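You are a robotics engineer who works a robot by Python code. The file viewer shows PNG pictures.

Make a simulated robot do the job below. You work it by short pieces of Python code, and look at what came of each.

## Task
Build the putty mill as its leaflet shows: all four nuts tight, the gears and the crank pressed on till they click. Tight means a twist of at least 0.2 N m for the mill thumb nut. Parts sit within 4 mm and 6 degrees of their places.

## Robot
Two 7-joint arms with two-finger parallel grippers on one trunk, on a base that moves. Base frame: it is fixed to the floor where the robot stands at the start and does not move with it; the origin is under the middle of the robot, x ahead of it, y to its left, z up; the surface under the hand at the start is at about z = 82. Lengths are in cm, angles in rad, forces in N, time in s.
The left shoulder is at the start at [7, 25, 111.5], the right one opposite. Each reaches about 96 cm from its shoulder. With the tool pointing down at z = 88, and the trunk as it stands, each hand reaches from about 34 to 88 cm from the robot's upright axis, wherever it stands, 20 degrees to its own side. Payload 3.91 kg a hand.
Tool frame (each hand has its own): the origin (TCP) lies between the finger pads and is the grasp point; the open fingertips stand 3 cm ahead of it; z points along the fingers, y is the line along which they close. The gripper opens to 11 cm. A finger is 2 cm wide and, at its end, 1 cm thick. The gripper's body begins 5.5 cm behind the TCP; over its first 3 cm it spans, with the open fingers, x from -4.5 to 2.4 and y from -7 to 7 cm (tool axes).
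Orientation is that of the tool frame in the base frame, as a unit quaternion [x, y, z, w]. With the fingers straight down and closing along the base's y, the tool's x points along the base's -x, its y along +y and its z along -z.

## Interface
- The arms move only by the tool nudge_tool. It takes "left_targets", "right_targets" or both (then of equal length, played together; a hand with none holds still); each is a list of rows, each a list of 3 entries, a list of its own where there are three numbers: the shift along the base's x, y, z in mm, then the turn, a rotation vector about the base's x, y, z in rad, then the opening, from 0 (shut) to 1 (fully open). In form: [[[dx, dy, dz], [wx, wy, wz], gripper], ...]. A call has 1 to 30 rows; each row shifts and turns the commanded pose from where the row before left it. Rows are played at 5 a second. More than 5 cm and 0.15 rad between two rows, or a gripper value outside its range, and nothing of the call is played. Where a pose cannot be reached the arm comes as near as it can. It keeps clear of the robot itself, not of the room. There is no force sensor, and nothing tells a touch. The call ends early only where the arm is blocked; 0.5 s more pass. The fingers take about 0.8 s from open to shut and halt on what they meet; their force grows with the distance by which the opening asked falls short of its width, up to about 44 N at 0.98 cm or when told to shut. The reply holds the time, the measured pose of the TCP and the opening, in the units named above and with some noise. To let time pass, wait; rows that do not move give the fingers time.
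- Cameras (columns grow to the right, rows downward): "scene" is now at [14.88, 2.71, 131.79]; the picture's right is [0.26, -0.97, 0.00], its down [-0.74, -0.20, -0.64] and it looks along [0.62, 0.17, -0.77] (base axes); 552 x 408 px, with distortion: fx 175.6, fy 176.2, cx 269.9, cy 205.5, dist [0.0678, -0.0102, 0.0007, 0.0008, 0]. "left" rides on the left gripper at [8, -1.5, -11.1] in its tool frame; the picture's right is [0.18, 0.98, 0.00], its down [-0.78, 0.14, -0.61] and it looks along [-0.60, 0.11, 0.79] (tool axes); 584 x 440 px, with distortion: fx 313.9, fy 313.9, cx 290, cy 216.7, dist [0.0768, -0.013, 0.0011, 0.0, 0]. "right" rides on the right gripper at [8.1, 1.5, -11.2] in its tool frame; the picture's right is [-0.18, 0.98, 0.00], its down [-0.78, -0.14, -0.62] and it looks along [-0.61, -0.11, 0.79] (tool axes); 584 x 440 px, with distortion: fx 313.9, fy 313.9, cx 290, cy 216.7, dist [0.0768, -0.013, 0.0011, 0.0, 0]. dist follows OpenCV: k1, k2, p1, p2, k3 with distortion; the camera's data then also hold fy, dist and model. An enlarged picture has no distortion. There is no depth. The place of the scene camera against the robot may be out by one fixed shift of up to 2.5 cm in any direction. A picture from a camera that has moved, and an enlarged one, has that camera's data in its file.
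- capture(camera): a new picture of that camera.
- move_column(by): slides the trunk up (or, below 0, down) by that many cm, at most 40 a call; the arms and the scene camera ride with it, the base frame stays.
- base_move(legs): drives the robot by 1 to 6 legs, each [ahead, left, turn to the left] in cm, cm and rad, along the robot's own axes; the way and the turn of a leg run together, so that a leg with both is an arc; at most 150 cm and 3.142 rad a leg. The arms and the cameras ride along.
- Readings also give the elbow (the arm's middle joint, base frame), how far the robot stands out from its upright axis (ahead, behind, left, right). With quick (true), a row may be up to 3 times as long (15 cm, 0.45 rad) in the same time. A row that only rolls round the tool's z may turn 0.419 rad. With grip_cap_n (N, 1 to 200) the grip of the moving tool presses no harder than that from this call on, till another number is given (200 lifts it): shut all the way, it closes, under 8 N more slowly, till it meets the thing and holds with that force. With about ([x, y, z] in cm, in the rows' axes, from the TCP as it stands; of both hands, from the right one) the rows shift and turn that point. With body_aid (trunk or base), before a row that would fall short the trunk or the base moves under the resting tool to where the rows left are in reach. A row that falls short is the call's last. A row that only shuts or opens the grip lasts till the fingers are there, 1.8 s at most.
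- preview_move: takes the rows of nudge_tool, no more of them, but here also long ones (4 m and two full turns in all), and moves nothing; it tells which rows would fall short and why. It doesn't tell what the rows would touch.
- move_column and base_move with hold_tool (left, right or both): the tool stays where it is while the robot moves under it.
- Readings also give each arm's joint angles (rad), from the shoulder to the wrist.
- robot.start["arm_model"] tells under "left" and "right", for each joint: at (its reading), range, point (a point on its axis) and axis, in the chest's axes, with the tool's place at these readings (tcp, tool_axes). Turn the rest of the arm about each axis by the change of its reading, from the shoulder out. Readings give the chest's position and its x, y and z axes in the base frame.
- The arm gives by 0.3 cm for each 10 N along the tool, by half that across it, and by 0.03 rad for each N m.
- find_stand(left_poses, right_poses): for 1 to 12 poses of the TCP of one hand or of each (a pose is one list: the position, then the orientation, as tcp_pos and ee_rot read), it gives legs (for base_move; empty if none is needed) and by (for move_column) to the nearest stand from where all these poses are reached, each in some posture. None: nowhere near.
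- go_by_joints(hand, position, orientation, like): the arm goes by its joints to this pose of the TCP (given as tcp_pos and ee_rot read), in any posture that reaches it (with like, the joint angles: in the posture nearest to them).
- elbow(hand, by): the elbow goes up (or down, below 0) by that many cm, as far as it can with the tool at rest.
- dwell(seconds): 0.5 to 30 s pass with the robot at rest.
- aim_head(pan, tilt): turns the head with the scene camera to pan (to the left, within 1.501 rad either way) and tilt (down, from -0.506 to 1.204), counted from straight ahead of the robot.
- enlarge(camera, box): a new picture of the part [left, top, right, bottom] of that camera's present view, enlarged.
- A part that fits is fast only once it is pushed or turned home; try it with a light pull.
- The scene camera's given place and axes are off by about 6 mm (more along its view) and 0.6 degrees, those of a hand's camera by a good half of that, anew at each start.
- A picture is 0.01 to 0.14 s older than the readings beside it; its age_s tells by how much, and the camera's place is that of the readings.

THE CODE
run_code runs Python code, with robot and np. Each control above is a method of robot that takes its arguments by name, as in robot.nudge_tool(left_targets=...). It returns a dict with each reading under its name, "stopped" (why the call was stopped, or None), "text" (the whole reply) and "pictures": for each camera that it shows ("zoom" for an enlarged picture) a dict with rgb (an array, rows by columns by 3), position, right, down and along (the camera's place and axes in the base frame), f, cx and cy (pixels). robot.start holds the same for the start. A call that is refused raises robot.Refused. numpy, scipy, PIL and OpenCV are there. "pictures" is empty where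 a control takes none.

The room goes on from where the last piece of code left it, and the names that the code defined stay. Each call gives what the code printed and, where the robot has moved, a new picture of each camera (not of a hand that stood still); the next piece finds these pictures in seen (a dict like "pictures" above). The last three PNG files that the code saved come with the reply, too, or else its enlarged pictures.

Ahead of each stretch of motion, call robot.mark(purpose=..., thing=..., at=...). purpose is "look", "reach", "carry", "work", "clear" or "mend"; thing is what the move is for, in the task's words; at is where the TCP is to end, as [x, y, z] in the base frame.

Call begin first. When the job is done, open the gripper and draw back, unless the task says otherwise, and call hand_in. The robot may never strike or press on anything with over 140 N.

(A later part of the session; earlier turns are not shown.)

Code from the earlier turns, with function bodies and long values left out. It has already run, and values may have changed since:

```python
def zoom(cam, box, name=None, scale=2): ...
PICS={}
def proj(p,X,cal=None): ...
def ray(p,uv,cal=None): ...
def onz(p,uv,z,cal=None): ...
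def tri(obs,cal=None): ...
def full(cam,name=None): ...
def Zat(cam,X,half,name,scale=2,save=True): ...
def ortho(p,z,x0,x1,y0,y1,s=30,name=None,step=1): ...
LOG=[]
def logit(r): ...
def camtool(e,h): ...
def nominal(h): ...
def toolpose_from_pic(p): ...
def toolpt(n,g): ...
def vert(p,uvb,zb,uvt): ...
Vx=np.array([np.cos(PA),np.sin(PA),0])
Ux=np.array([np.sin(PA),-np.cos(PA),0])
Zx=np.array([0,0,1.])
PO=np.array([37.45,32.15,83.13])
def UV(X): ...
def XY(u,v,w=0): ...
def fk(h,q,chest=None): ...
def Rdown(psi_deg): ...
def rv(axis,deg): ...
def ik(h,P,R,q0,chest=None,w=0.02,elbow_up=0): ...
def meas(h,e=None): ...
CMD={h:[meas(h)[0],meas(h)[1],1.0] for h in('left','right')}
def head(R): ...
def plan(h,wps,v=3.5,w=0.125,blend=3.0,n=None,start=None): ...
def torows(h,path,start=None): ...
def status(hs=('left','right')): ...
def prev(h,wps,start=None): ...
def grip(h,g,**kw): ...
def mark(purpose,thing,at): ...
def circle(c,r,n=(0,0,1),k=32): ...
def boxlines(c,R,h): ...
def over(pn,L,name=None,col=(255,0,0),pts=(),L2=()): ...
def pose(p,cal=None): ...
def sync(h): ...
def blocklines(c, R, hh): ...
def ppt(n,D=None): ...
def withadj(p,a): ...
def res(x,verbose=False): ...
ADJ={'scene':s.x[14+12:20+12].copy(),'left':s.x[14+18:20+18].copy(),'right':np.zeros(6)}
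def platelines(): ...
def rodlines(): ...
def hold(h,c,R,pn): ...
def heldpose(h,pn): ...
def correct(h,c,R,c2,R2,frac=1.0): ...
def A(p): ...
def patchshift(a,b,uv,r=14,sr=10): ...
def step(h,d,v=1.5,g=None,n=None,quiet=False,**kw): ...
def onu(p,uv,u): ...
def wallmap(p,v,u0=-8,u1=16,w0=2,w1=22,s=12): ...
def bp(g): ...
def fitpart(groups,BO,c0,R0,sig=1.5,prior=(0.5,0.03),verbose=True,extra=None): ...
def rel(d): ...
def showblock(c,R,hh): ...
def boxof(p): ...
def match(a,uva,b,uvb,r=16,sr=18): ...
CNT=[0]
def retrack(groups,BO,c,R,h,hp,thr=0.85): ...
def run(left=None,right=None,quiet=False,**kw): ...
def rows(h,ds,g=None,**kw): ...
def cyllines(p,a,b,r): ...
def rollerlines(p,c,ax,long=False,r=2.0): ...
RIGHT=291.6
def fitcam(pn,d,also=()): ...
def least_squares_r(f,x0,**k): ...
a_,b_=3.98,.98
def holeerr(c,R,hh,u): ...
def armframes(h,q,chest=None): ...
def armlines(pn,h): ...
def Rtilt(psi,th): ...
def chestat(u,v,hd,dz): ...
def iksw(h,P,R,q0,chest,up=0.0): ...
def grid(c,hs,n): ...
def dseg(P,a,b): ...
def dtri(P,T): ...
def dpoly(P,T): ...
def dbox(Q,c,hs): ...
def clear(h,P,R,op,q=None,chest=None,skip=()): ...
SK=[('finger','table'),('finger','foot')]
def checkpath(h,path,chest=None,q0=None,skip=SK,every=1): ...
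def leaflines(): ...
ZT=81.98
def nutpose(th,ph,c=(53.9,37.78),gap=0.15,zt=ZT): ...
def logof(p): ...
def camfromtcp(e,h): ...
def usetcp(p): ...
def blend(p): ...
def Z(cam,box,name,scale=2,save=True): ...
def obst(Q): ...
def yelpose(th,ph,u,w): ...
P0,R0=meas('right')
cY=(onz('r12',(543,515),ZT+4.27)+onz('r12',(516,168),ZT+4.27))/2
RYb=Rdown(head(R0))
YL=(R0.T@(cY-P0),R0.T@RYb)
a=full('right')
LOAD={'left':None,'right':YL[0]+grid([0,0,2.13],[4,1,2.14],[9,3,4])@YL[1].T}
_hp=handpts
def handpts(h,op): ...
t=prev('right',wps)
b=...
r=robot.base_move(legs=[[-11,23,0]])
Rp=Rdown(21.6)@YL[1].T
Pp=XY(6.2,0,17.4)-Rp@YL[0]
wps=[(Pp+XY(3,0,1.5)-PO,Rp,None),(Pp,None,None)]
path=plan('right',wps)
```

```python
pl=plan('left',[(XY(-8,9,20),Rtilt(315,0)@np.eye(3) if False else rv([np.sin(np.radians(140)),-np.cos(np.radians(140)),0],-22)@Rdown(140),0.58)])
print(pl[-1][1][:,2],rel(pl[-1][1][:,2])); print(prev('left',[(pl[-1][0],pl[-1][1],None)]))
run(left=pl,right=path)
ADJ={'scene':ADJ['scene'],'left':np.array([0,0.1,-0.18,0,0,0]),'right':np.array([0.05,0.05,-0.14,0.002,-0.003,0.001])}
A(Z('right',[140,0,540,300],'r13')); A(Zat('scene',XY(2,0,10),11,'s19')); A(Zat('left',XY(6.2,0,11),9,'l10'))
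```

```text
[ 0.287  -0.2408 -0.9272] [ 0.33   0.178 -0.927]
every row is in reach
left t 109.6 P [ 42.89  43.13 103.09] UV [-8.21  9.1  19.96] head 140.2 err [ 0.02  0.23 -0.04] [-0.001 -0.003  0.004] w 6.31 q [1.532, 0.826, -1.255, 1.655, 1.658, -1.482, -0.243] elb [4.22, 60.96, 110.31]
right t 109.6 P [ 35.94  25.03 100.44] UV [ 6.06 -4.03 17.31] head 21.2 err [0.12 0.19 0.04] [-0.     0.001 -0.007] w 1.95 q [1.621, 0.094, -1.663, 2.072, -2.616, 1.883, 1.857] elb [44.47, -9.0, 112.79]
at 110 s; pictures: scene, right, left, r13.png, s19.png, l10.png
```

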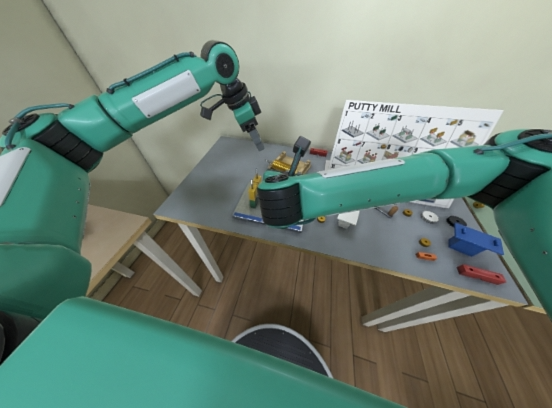

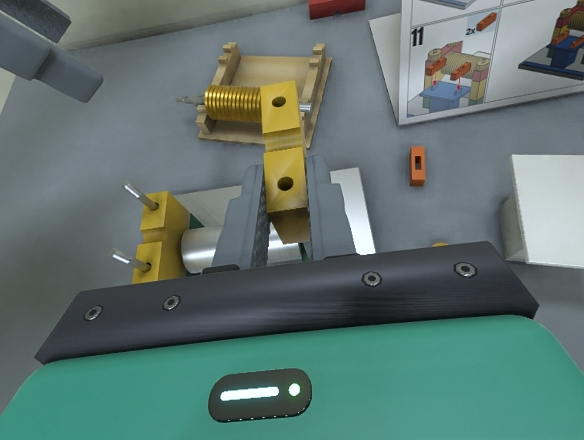

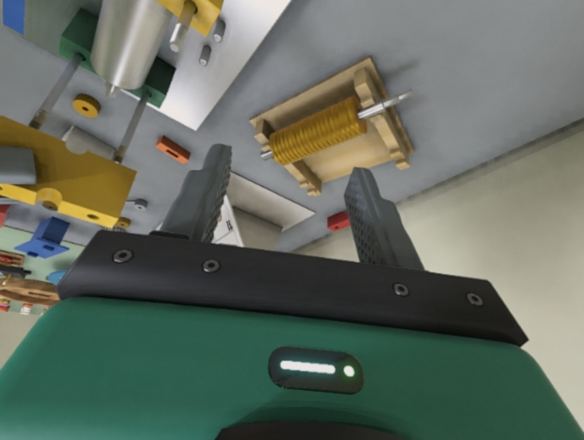

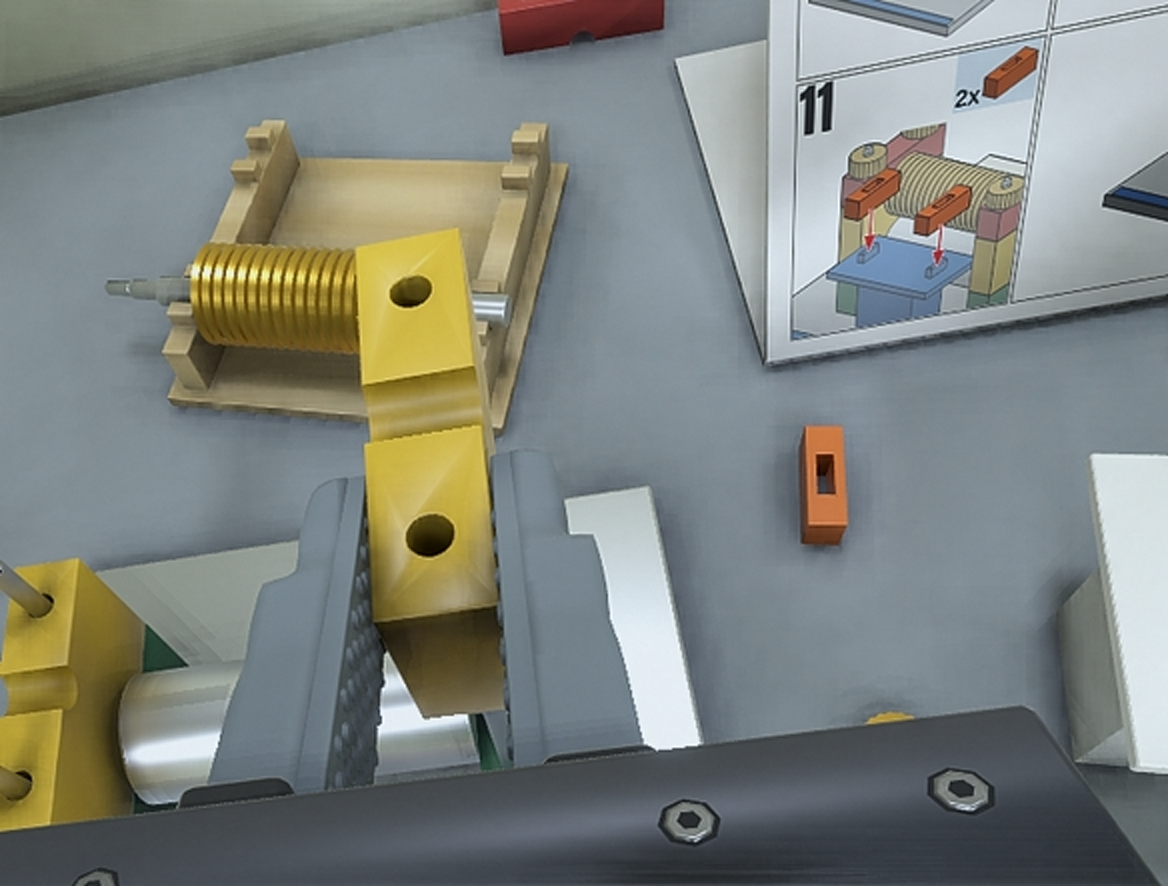

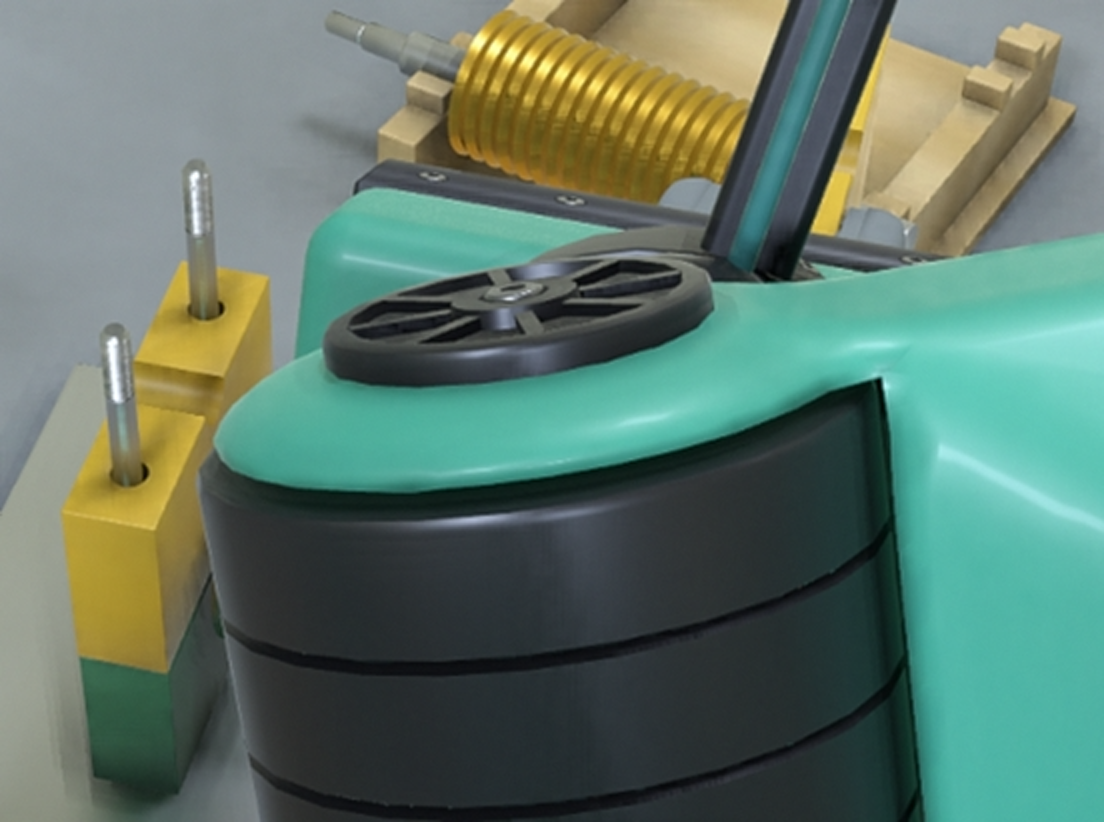

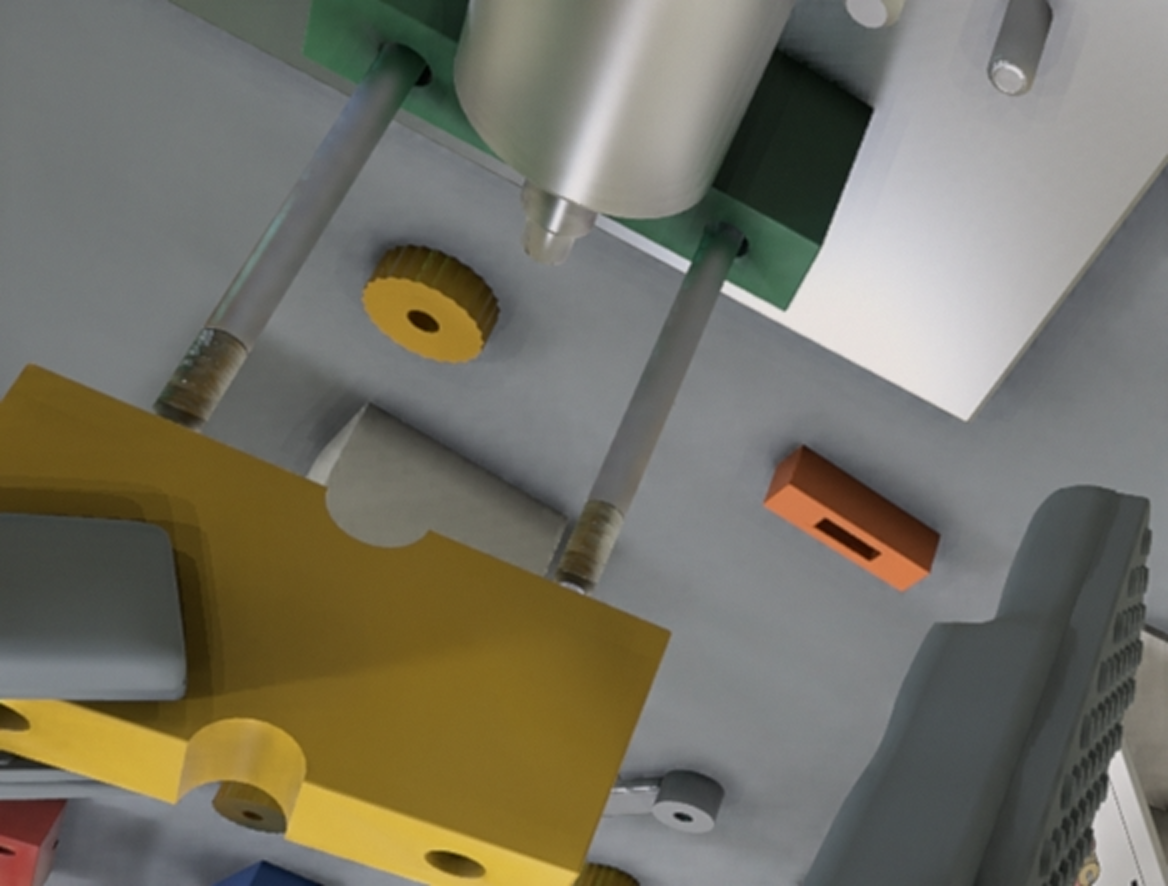

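```python
A(Z('right',[90,160,250,280],'r14')); A(Z('left',[90,0,270,135],'l11'))
```

```text
at 110 s; pictures: r14.png, l11.png
```

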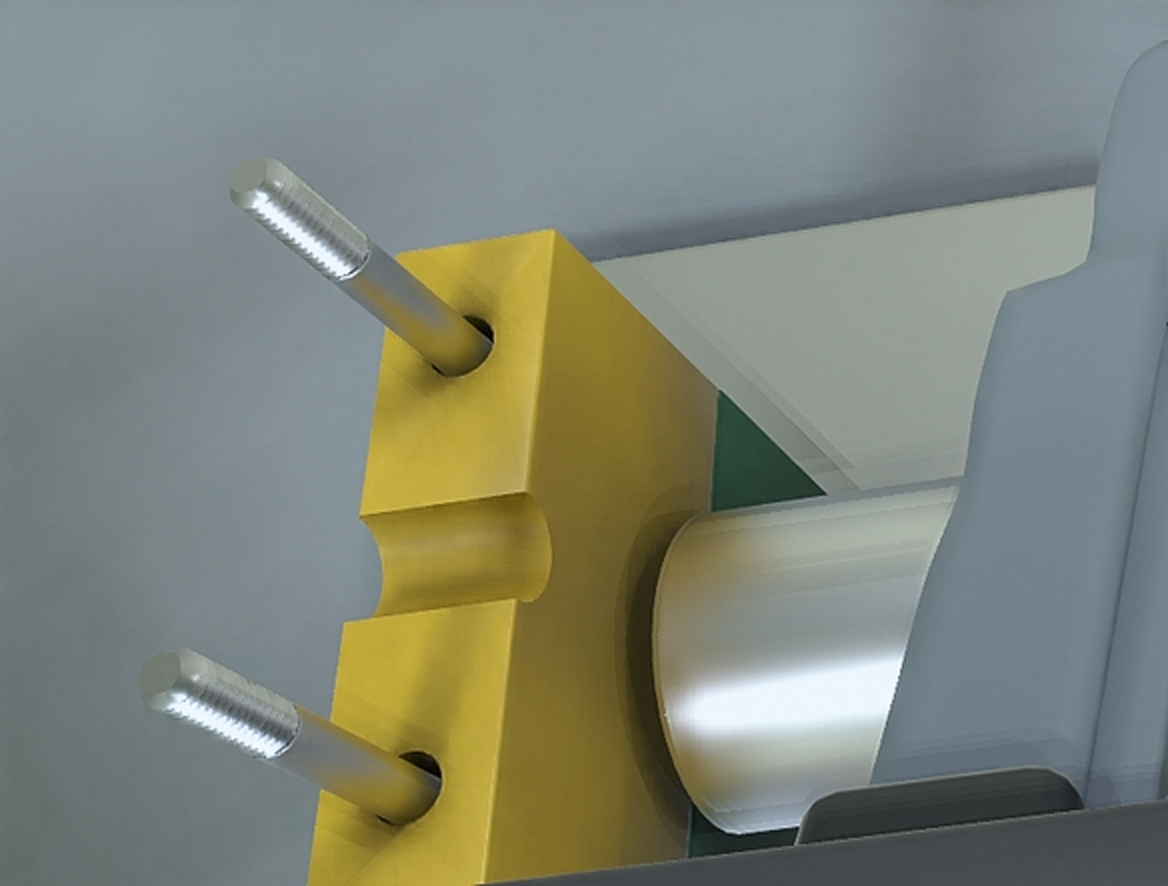

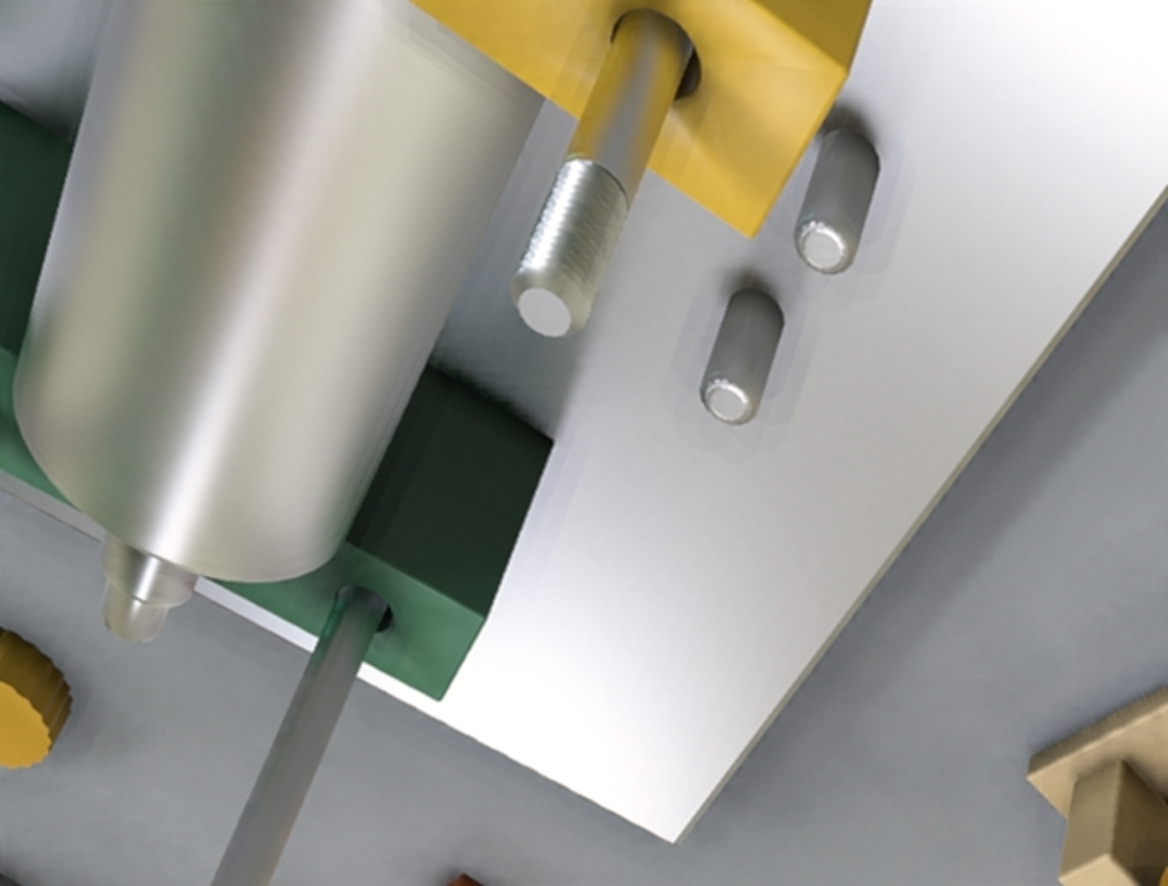

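```python
least_squares=least_squares_r
HY=4.27
GR=[{'r13':{'cBR':(650,488)},'r14':{'tBL':(249,177),'tFL':(160,674)}},{'l10':{'cBR':(964,418),'pBR':(1009,76),(6.2,-2.6,10.5):(223,343),(6.2,2.6,10.5):(603,515)},'l11':{'tBL':(545,312),'pBL':(822,245),'pBR':(728,401),'cBR':(672,840)}}]
BO={'r13':[((2.6,0,0),(410,292)),((-2.6,0,0),(430,535)),((a_,-b_,0),(356,247)),((a_,b_,0),(458,229)),((-a_,-b_,0),(373,622)),((-a_,-b_,HY),(423,717))],
'l10':[((-a_,-b_,HY),(28,364)),((a_,-b_,HY),(670,632)),((a_,-b_,0),(581,871)),((2.6,0,0),(455,864))]}
P0,R0=meas('right'); c,R=fitpart(GR,BO,P0+R0@YL[0],R0@YL[1]); showblock(c,R,HY); print(UV(P0+R0@YL[0]))
over('l10',blocklines(c,R,HY),L2=platelines()+rodlines())
```

```text
l10 cBR [2.  1.5]
  l10 (6.2, -2.6, 10.5) [-0.8 -4.5]
  l10 (6.2, 2.6, 10.5) [-0.  -6.7]
  l11 pBR [-1.8 -2.2]
cost 18.5 adj [[-0.082, 0.007, -0.328, 0.0, -0.001, 0.004], [-0.095, 0.179, -0.229, -0.003, -0.001, 0.007]] sd [0.028 0.034 0.03  0.008 0.004 0.004]
holes [array([ 6.1 ,  2.65, 12.81]), array([ 6.1 , -2.55, 12.82])] head 21.60 down [ 0.006 -0.003 -1.   ]
[ 6.1   0.18 17.44]
at 110 s; pictures: l10.png
```

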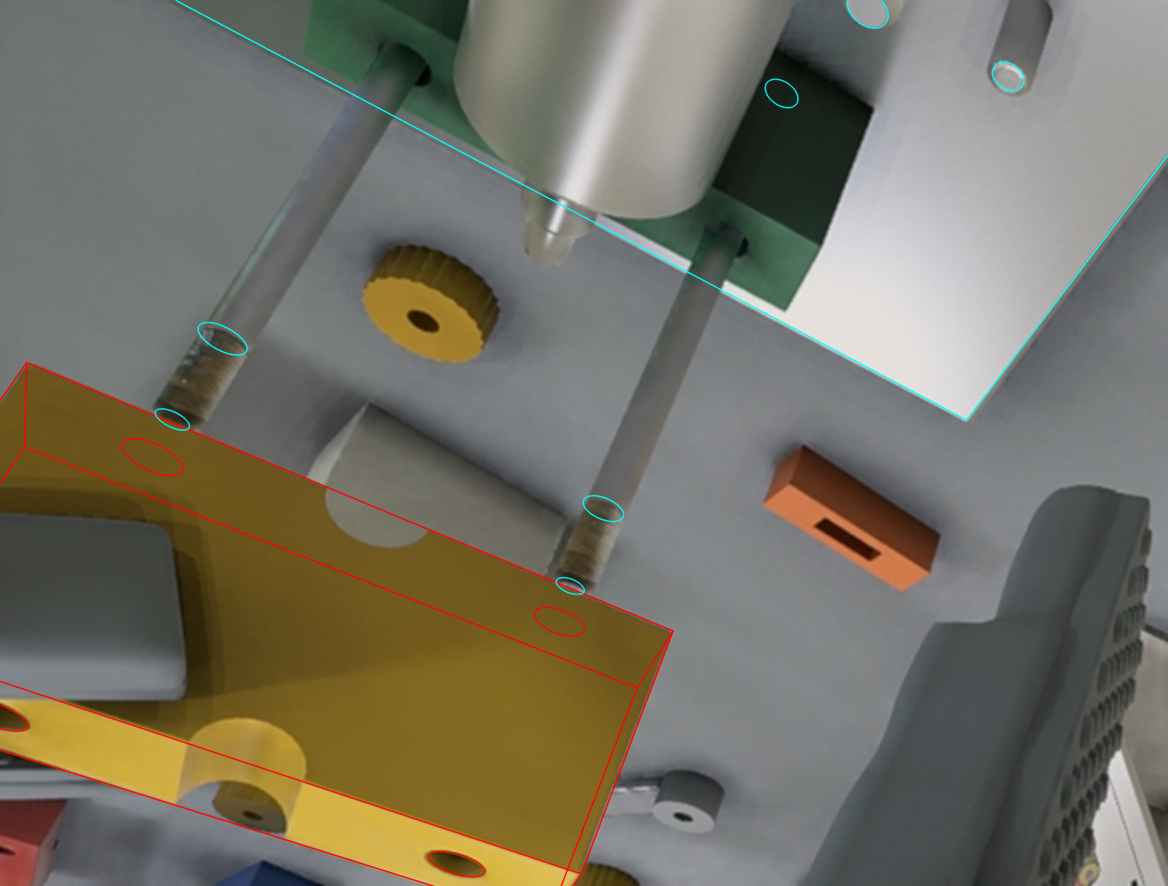

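```python
def retrack(groups,BO,c,R,h,hp,thr=0.85):
    hold(h,c,R,hp); G2=[];B2={}; nm={}
    for g in groups:
        for pn in g:
            CNT[0]+=1; nm[pn]='t%d'%CNT[0]; A(Z(PICS[pn]['cam'],boxof(PICS[pn]),nm[pn],save=False))
    c2,R2=heldpose(h,nm[hp]); lost=[]
    for g in groups:
        g2={}
        for pn,d in g.items():
            a,b=PICS[pn],PICS[nm[pn]]; g2[nm[pn]]={}; B2[nm[pn]]=[]
            for n,uv in d.items():
                X=ppt(n) if isinstance(n,str) else XY(*n); q,m=match(a,uv,b,proj(b,X)+np.array(uv)-proj(a,X))
                if m>thr: g2[nm[pn]][n]=q
                else: lost.append((pn,n))
            for l,uv in BO.get(pn,[]):
                if a['cam']==h: B2[nm[pn]].append((l,uv)); continue
                q,m=match(a,uv,b,proj(b,c2+R2@np.array(l))+np.array(uv)-proj(a,c+R@np.array(l)),r=18)
                if m>thr: B2[nm[pn]].append((l,q))
                else: lost.append((pn,l))
        G2.append(g2)
    if lost: print('lost',lost)
    c3,R3=fitpart(G2,B2,c2,R2,verbose=False)
    return G2,B2,c3,R3,nm[hp]
rows('right',[0.1*Ux-0.05*Vx-0.2*Zx,-0.2*Zx])
GR,BO,c,R,hp=retrack(GR,BO,c,R,'right','r13'); showblock(c,R,HY)
e=holeerr(c,R,HY,6.2); print(e)
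if np.hypot(e[0],e[1])<0.12:
    a=full('right')
    rows('right',[-0.6*(e[0]*Ux+e[1]*Vx)-0.2*Zx,-0.3*Zx,-0.5*Zx,-0.5*Zx])
    b=full('right'); sh=patchshift(a,b,(279,101),9),patchshift(a,b,(286,183),10); print(sh)
    err=meas('right')[0][2]-CMD['right'][0][2]
    if max(abs(sh[0][0]).max(),abs(sh[1][0]).max())<0.6 and err<0.25:
        step('right',-3.5*Zx,v=1.3)
A(Zat('left',XY(6.2,0,8),9,'l12'))
```

```text
right t 110.4 P [35.89 24.74 99.87] UV [ 6.32 -4.18 16.74] head 21.4 err [ 0.08  0.01 -0.13] [-0.001  0.001 -0.006] w 1.95 q [1.676, 0.089, -1.71, 2.075, -2.574, 1.852, 1.913] elb [44.05, -8.78, 114.77]
lost [('l10', (6.2, -2.6, 10.5)), ('l10', (3.98, -0.98, 0))]
holes [array([ 6.16,  2.58, 12.34]), array([ 6.19, -2.62, 12.35])] head 21.91 down [ 0.    -0.002 -1.   ]
[-0.03 -0.02 12.35]
right t 111.6 P [35.81 24.76 98.42] UV [ 6.27 -4.25 15.29] head 21.4 err [-0.02  0.04 -0.08] [-0.002  0.002 -0.005] w 1.95 q [1.747, 0.063, -1.822, 2.072, -2.531, 1.789, 2.028] elb [43.57, -8.19, 117.85]
((array([-0.02, -0.  ], dtype=float32), 1.0), (array([0.  , 0.01], dtype=float32), 1.0))
right t 112.9 P [36.02 24.85 94.91] UV [ 6.26 -4.02 11.78] head 21.4 err [ 0.19  0.13 -0.09] [-0.002  0.002 -0.005] w 1.95 q [1.812, 0.01, -1.958, 2.058, -2.501, 1.709, 2.164] elb [42.25, -6.18, 120.01]
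at 113 s; pictures: scene, right, l12.png
```

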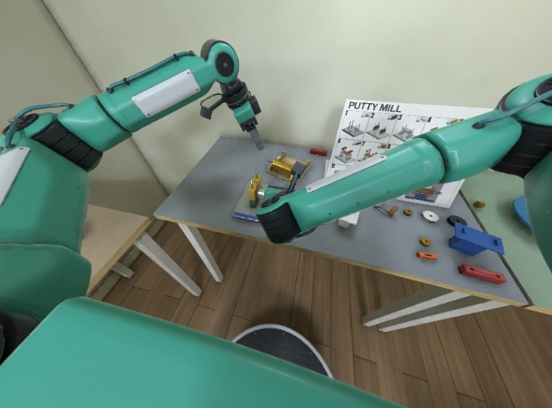

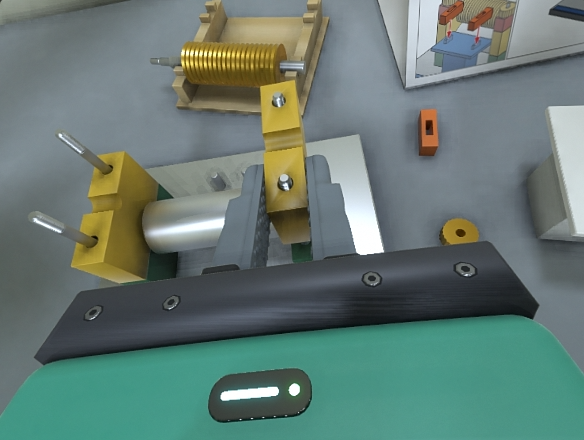

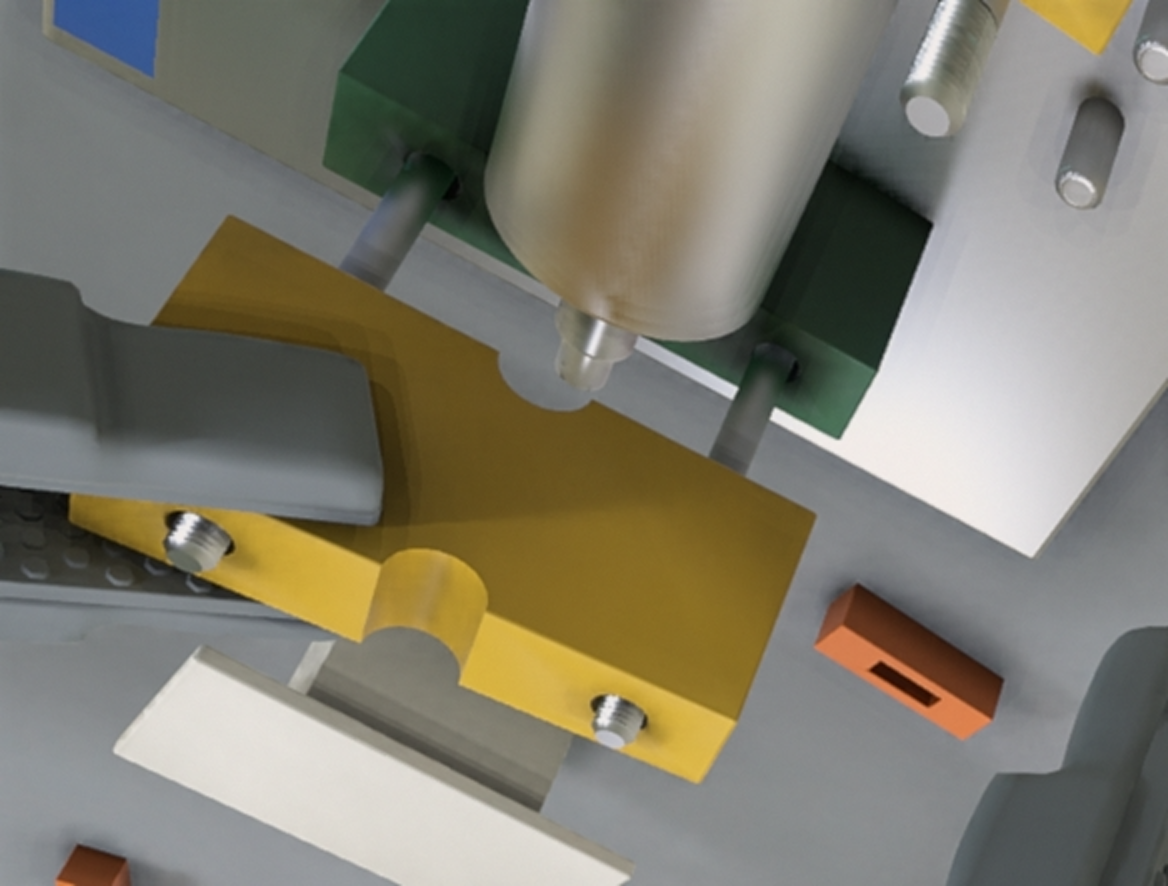

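```python
step('right',-3.5*Zx,v=1.3)
b=full('right'); print(patchshift(a,b,(263,86),6),patchshift(a,b,(285,138),10))
mark('clear','yellow block',CMD['right'][0]+[0,0,9])
grip('right',0.33); LOAD['right']=None
A(Zat('left',XY(6.2,0,6),9,'l12'))
```

```text
right t 114.1 P [35.99 24.67 91.69] UV [ 6.42 -4.11  8.56] head 21.4 err [ 0.16 -0.05  0.19] [ 0.001 -0.003 -0.004] w 1.95 q [1.756, -0.012, -2.025, 2.037, -2.567, 1.707, 2.21] elb [42.13, -5.76, 117.54]
(array([-0.85,  5.47], dtype=float32), 0.57) (array([ 0.83, -0.17], dtype=float32), 0.89)
right t 114.7 P [36.04 24.72 91.41] UV [ 6.39 -4.05  8.28] head 21.6 err [ 0.21  0.   -0.09] [ 0.    -0.005 -0.003] w 3.64 q [1.752, -0.014, -2.028, 2.035, -2.569, 1.705, 2.211] elb [42.52, -5.63, 117.54]
at 115 s; pictures: scene, right, l12.png
```

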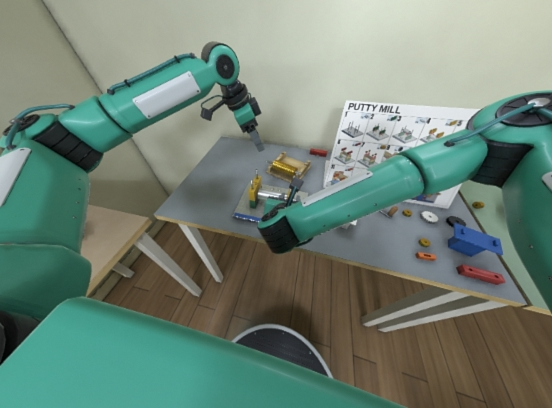

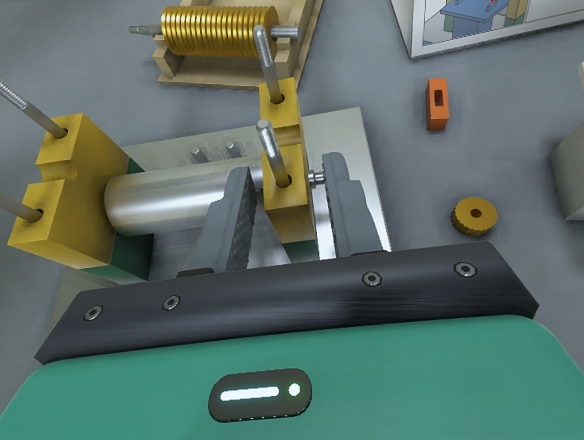

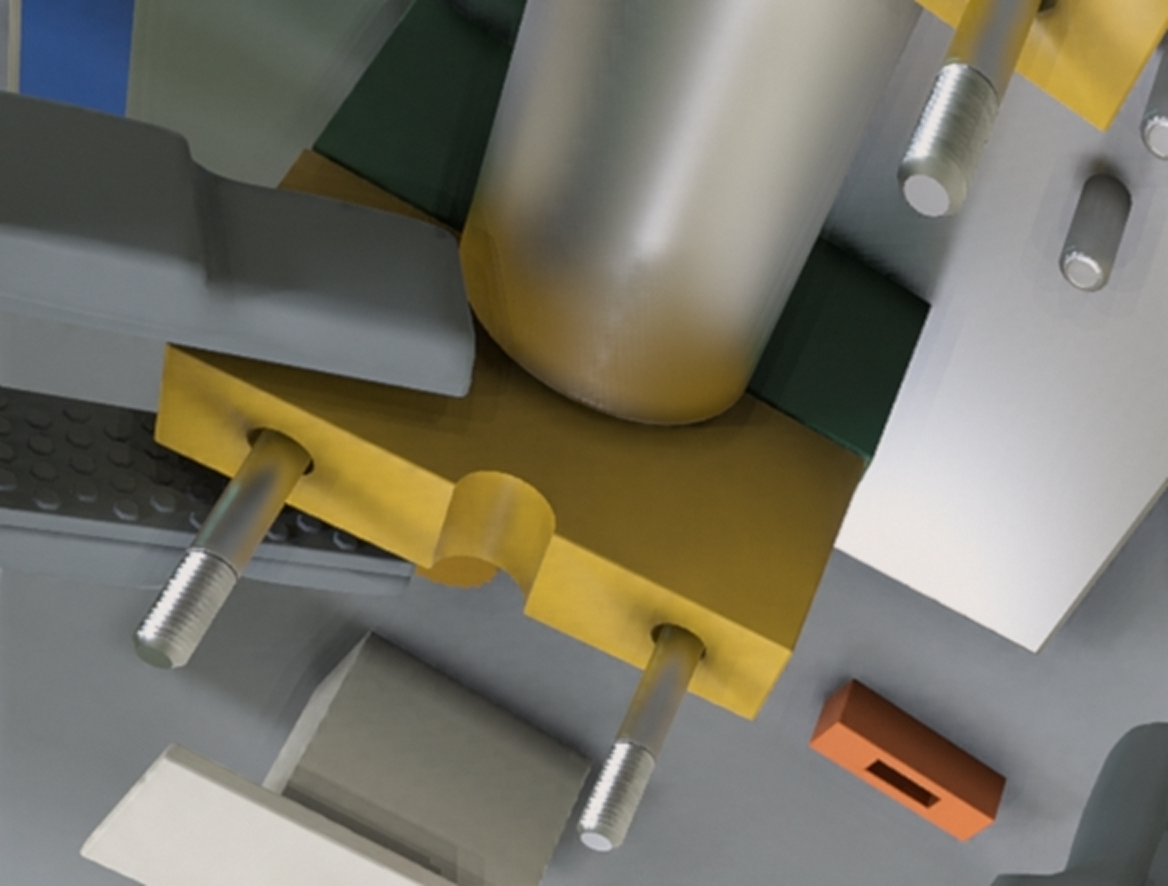

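```python
wps=[(CMD['right'][0]-4*Vx+3.5*Zx,None,None),(XY(22,-14,17),Rtilt(60,35),None),(XY(56,-22.7,12),Rdown(109.2),0.38)]
t=prev('right',wps); print(t); path=plan('right',wps,blend=2); checkpath('right',path[4:])
ch=chestat(16,-42,0,0)
Rr=rv(Ux,12)@Rdown(111.6-3.6); print(rel(Rr[:,2])); Pr=XY(13.3,37.5,-0.65)-3*Rr[:,2]
q2,e=iksw('left',Pr,Rr,np.array([1.5,0.3,-1.45,0.9,1.5,-1.5,-1.]),ch); print(e,q2,clear('left',Pr,Rr,3.8,q2,ch,SK)[:5])
if t.startswith('every'):
    mark('reach','red cap',XY(58.3,-9.4,2.3))
    run(right=path)
    r=robot.base_move(legs=[[13.4,-2.3,0]]); logit(r); print(r['stopped'],r['robot x, y, heading'],UV([*r['robot x, y, heading'][:2],0]))
    for h in('left','right'): sync(h)
    status()
```

```text
right hand would fall short: row 3 (row 3: joint 4 at its end (1 is at the shoulder); short by 32.2 cm and 0.942 rad; another posture of the arm reaches the last pose; with body_aid the robot looks for a place from which the rows are in reach)
worst [((4.72, 'finger', 'mill'), 0, np.float64(0.0), [1.54, 0.3, -1.64, 2.35, -2.56, 1.76, 1.71]), ((6.65, 'finger', 'mill'), 1, np.float64(0.0), [1.56, 0.4, -1.6, 2.4, -2.45, 1.66, 1.61]), ((8.9, 'finger', 'mill'), 2, np.float64(0.0), [1.58, 0.51, -1.55, 2.45, -2.33, 1.55, 1.49])] max ik err 0.51 end q [1.3, 1.7, -1.21, 2.42, -1.48, 1.61, -0.8]
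[-0.     0.208 -0.978]
1.7743087734021828e-08 [ 1.4778  0.0952 -1.6126  0.8531  1.3895 -1.3236 -0.8467] [(0.46, 'wrist', 'leaf'), (1.3, 'body', 'wall'), (2.06, 'finger', 'wall'), (2.53, 'fore', 'leaf'), (4.26, 'neck', 'wall')]
at 115 s; pictures: scene
```

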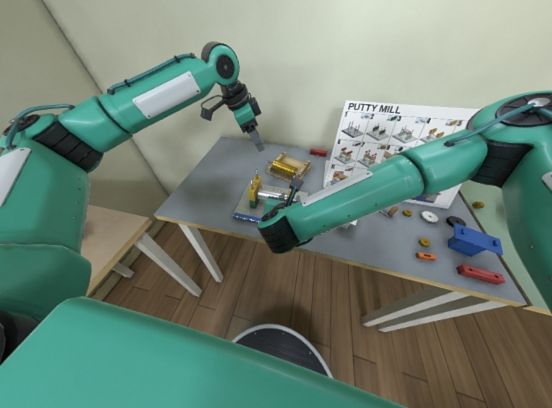

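```python
wps=[(CMD['right'][0]-4*Vx+3.5*Zx,None,None),(XY(18,-9,17),Rtilt(55,32),None),(XY(40,-13,15),Rdown(95),None),(XY(56,-22.7,12),Rdown(109.2),0.38)]
t=prev('right',wps); print(t); path=plan('right',wps,blend=2.5); checkpath('right',path[4:])
for lean,roll in[(10,11),(15,11),(20,11)]:
    Rr=rv(Ux,roll)@Rtilt(111.6-3.6,lean); Pr=XY(13.3,37.5,-0.65)-3*Rr[:,2]
    q2,e=iksw('left',Pr,Rr,np.array([1.5,0.3,-1.45,0.9,1.5,-1.5,-1.]),ch); print(round(e,2),q2,clear('left',Pr,Rr,3.8,q2,ch,SK)[:4])
if t.startswith('every'):
    mark('reach','red cap',XY(58.3,-9.4,2.3))
    run(right=path)
    r=robot.base_move(legs=[[13.4,-2.3,0]]); logit(r); print(r['stopped'],r['robot x, y, heading'],UV([*r['robot x, y, heading'][:2],0]))
    for h in('left','right'): sync(h)
    status()
```

```text
every row is in reach
worst [((2.68, 'finger', 'mill'), 0, np.float64(0.0), [1.55, 0.28, -1.62, 2.27, -2.51, 1.73, 1.68]), ((3.69, 'finger', 'mill'), 1, np.float64(0.0), [1.57, 0.37, -1.58, 2.3, -2.39, 1.63, 1.58]), ((5.13, 'finger', 'mill'), 2, np.float64(0.0), [1.59, 0.45, -1.54, 2.31, -2.26, 1.54, 1.45])] max ik err 0.01 end q [1.3, 1.7, -1.21, 2.42, -1.48, 1.61, -0.8]
0.0 [ 1.4746 -0.0079 -1.6196  0.7392  1.2775 -1.4458 -0.8357] [(-1.15, 'fore', 'leaf'), (0.04, 'wrist', 'leaf'), (1.28, 'body', 'wall'), (2.08, 'finger', 'wall')]
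0.0 [ 1.4691 -0.0606 -1.6255  0.6786  1.2157 -1.4963 -0.8347] [(-2.72, 'fore', 'leaf'), (0.29, 'wrist', 'leaf'), (1.34, 'body', 'wall'), (2.1, 'finger', 'wall')]
0.0 [ 1.4613 -0.1191 -1.6338  0.6032  1.1548 -1.5411 -0.8437] [(-3.87, 'fore', 'leaf'), (0.66, 'wrist', 'leaf'), (1.35, 'body', 'wall'), (1.77, 'wrist', 'gus25')]
right t 119.9 P [ 37.   -28.18  95.1 ] UV [ 55.93 -22.63  11.97] head 109.1 err [ 0.04  0.09 -0.03] [-0.001 -0.004 -0.002] w 4.07 q [2.138, 1.705, -1.976, 2.424, -1.503, 1.724, -0.782] elb [19.03, -60.4, 108.4]
None [4.0, 0.98, 0.379] [ 16.67 -42.58 -83.13]
left t 121.8 P [ 56.19  45.65 103.09] UV [-5.65 22.39 19.96] head 140.1 err [0. 0. 0.] [0. 0. 0.] w 6.31 q [1.531, 0.824, -1.255, 1.651, 1.658, -1.484, -0.246] elb [17.51, 63.58, 110.45]
right t 121.8 P [ 50.21 -25.55  95.14] UV [58.35 -9.38 12.01] head 109.0 err [0. 0. 0.] [0. 0. 0.] w 4.07 q [2.138, 1.705, -1.974, 2.424, -1.501, 1.726, -0.784] elb [32.24, -57.74, 108.28]
at 122 s; pictures: scene, right, left
```

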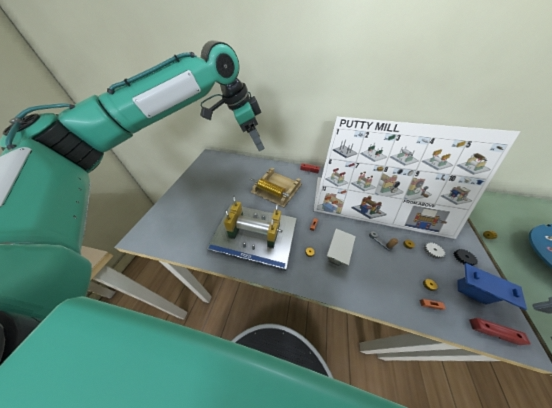

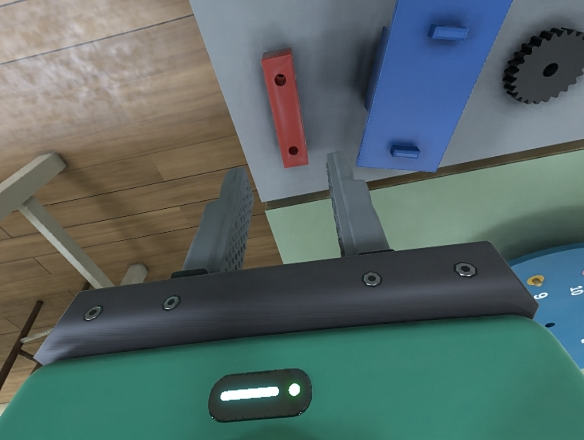

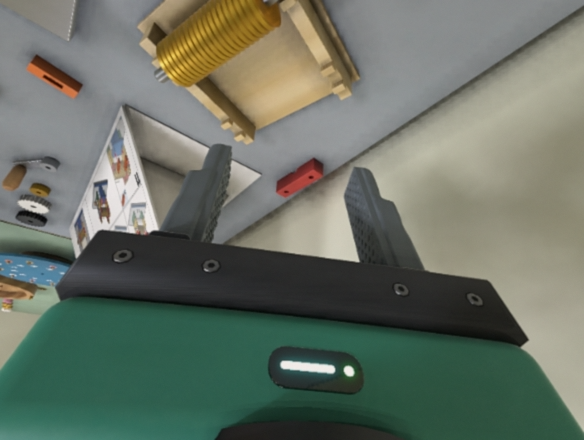

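```python
mark('reach','grooved roller',[55.05,38.2,87.7])
run(left=plan('left',[([55.1,38.2,95],Rdown(93.1),0.58)]))
rc=np.array([55.05,38.2,85.6]); ax=Rdown(93.1)[:,0]
Z('left',[110,0,470,270],'l13',save=False); over('l13',rollerlines('l13',rc,ax,True))
A(Zat('scene',XY(0,0,5),13,'s20',save=False)); over('s20',platelines())
Z('right',[200,0,560,200],'r15')
```

```text
left t 124.9 P [55.13 38.4  95.11] UV [ 0.7  18.74 11.98] head 93.1 err [0.03 0.2  0.11] [-0.001 -0.001 -0.   ] w 6.31 q [1.529, 0.62, -1.438, 1.667, 1.546, -1.677, -0.855] elb [24.44, 59.64, 110.05]
at 125 s; pictures: scene, left, l13.png, s20.png, r15.png
```

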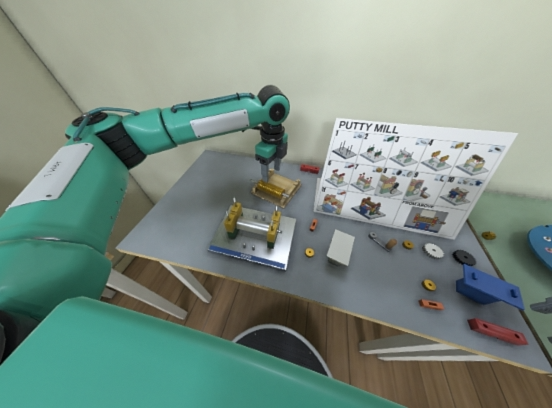

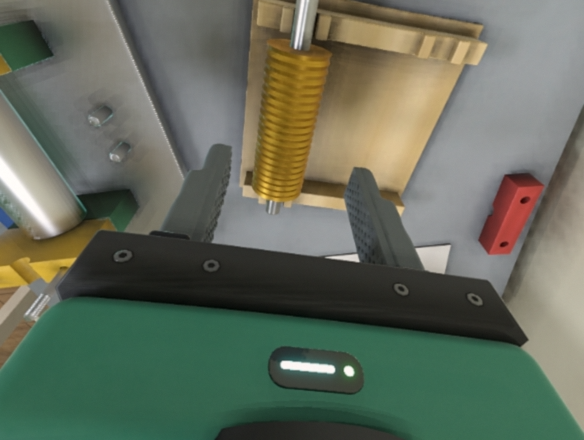

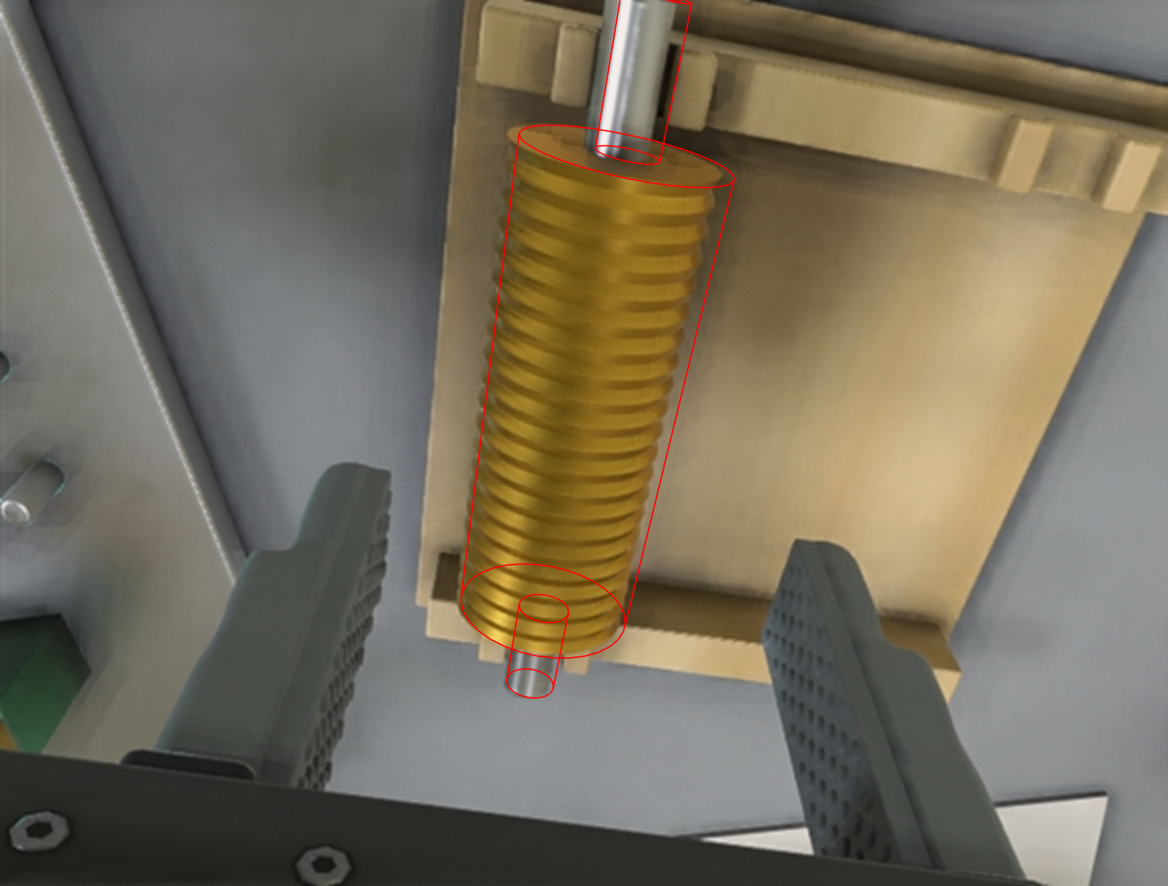

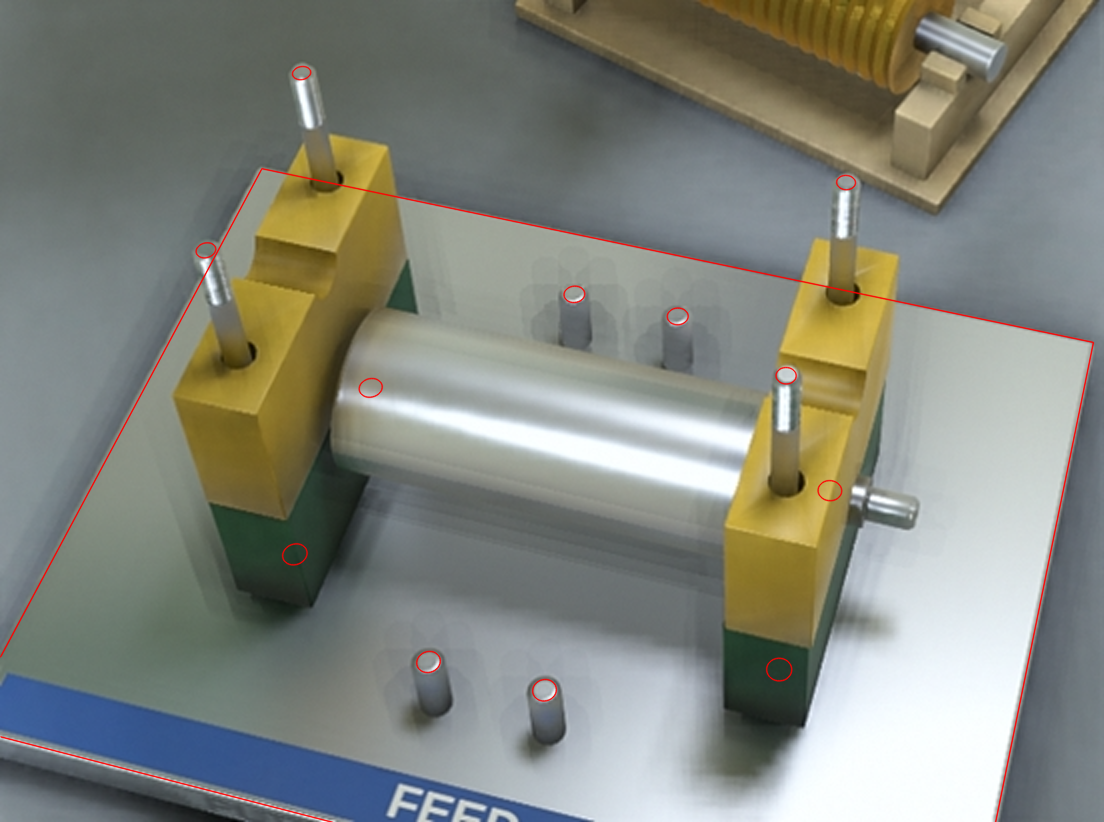

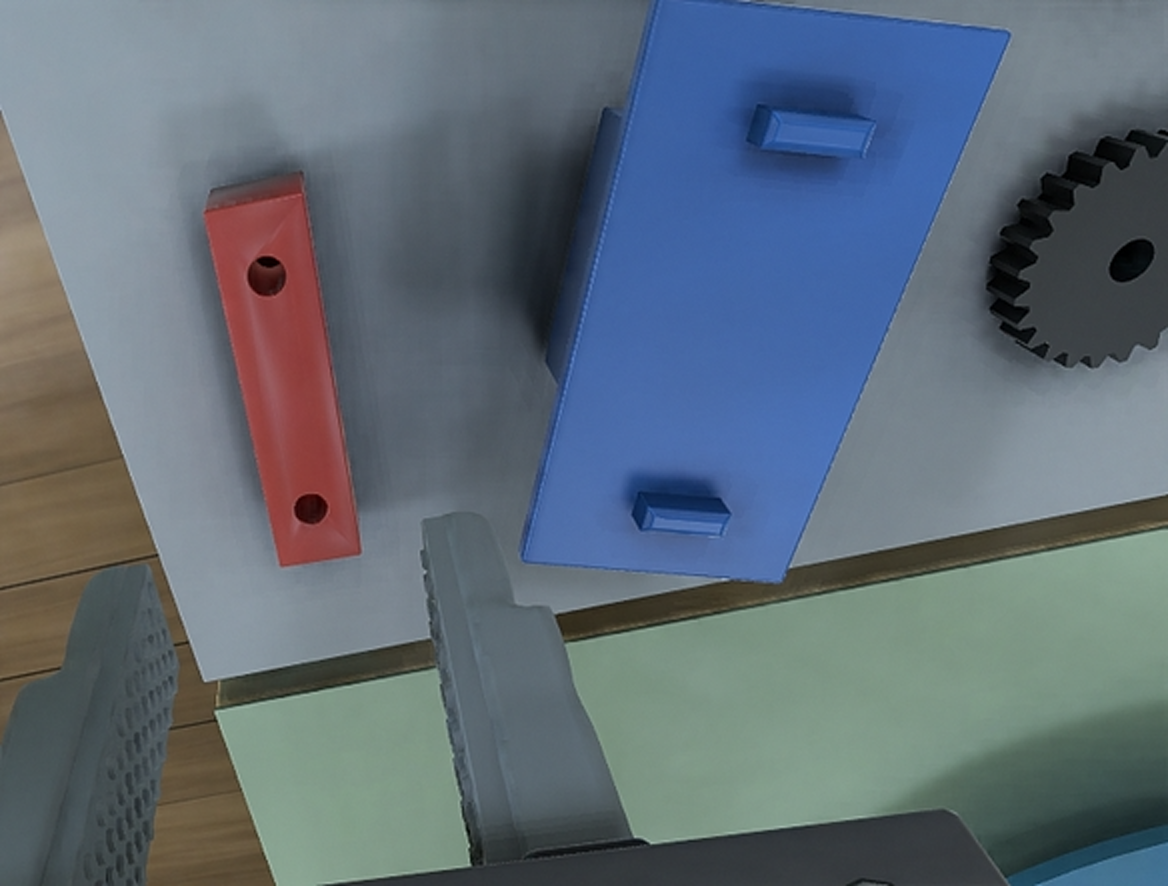

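```python
wps=[(XY(1,18.5,18.5),Rdown(125),None),(XY(1,10,19.5),Rdown(215),None),(XY(0,0,19),Rdown(RIGHT),None),(XY(0,0,12.8),None,None)]
t=prev('left',[([54.92,38.1,87.6],Rdown(93.8),None)]+wps+[(XY(0,0,10),None,None)]); print(t)
ch=(np.array(LOG[-1]['chest position']),np.array(LOG[-1]['chest axes']).T)
for up in(0,8,-8): print(iksw('left',XY(0,0,11),Rdown(RIGHT),np.array([1.515,0.785,-1.52,2.154,1.539,-1.6,2.9]),ch,up))
print(vert('s20',(805,727),83.13,(812,648)),vert('s20',(805,727),83.13,(816,549)),vert('s20',(311,606),83.13,(286,520)),vert('s20',(311,606),83.13,(259,415)))
```

```text
every row is in reach
(array([ 1.596 ,  0.829 , -1.5459,  2.2573,  1.6127, -1.5914,  2.9979]), np.float64(8.183771107555781e-09))
(array([ 1.8962,  0.7989, -1.8834,  2.2573,  1.7009, -1.3691,  2.9787]), np.float64(2.19430652281928e-08))
(array([ 1.2994,  0.789 , -1.212 ,  2.2573,  1.5261, -1.8146,  2.9977]), np.float64(1.1669482946741614e-08))
(array([36.46, 24.05, 83.13]), array([36.5 , 23.98, 86.93]), np.float64(3.8)) (array([36.46, 24.05, 83.13]), array([36.5 , 23.99, 91.13]), np.float64(8.0)) (array([31.93, 35.61, 83.13]), array([31.93, 35.61, 87.06]), np.float64(3.93)) (array([31.93, 35.61, 83.13]), array([31.99, 35.57, 91.28]), np.float64(8.15))
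at 125 s; pictures: scene
```

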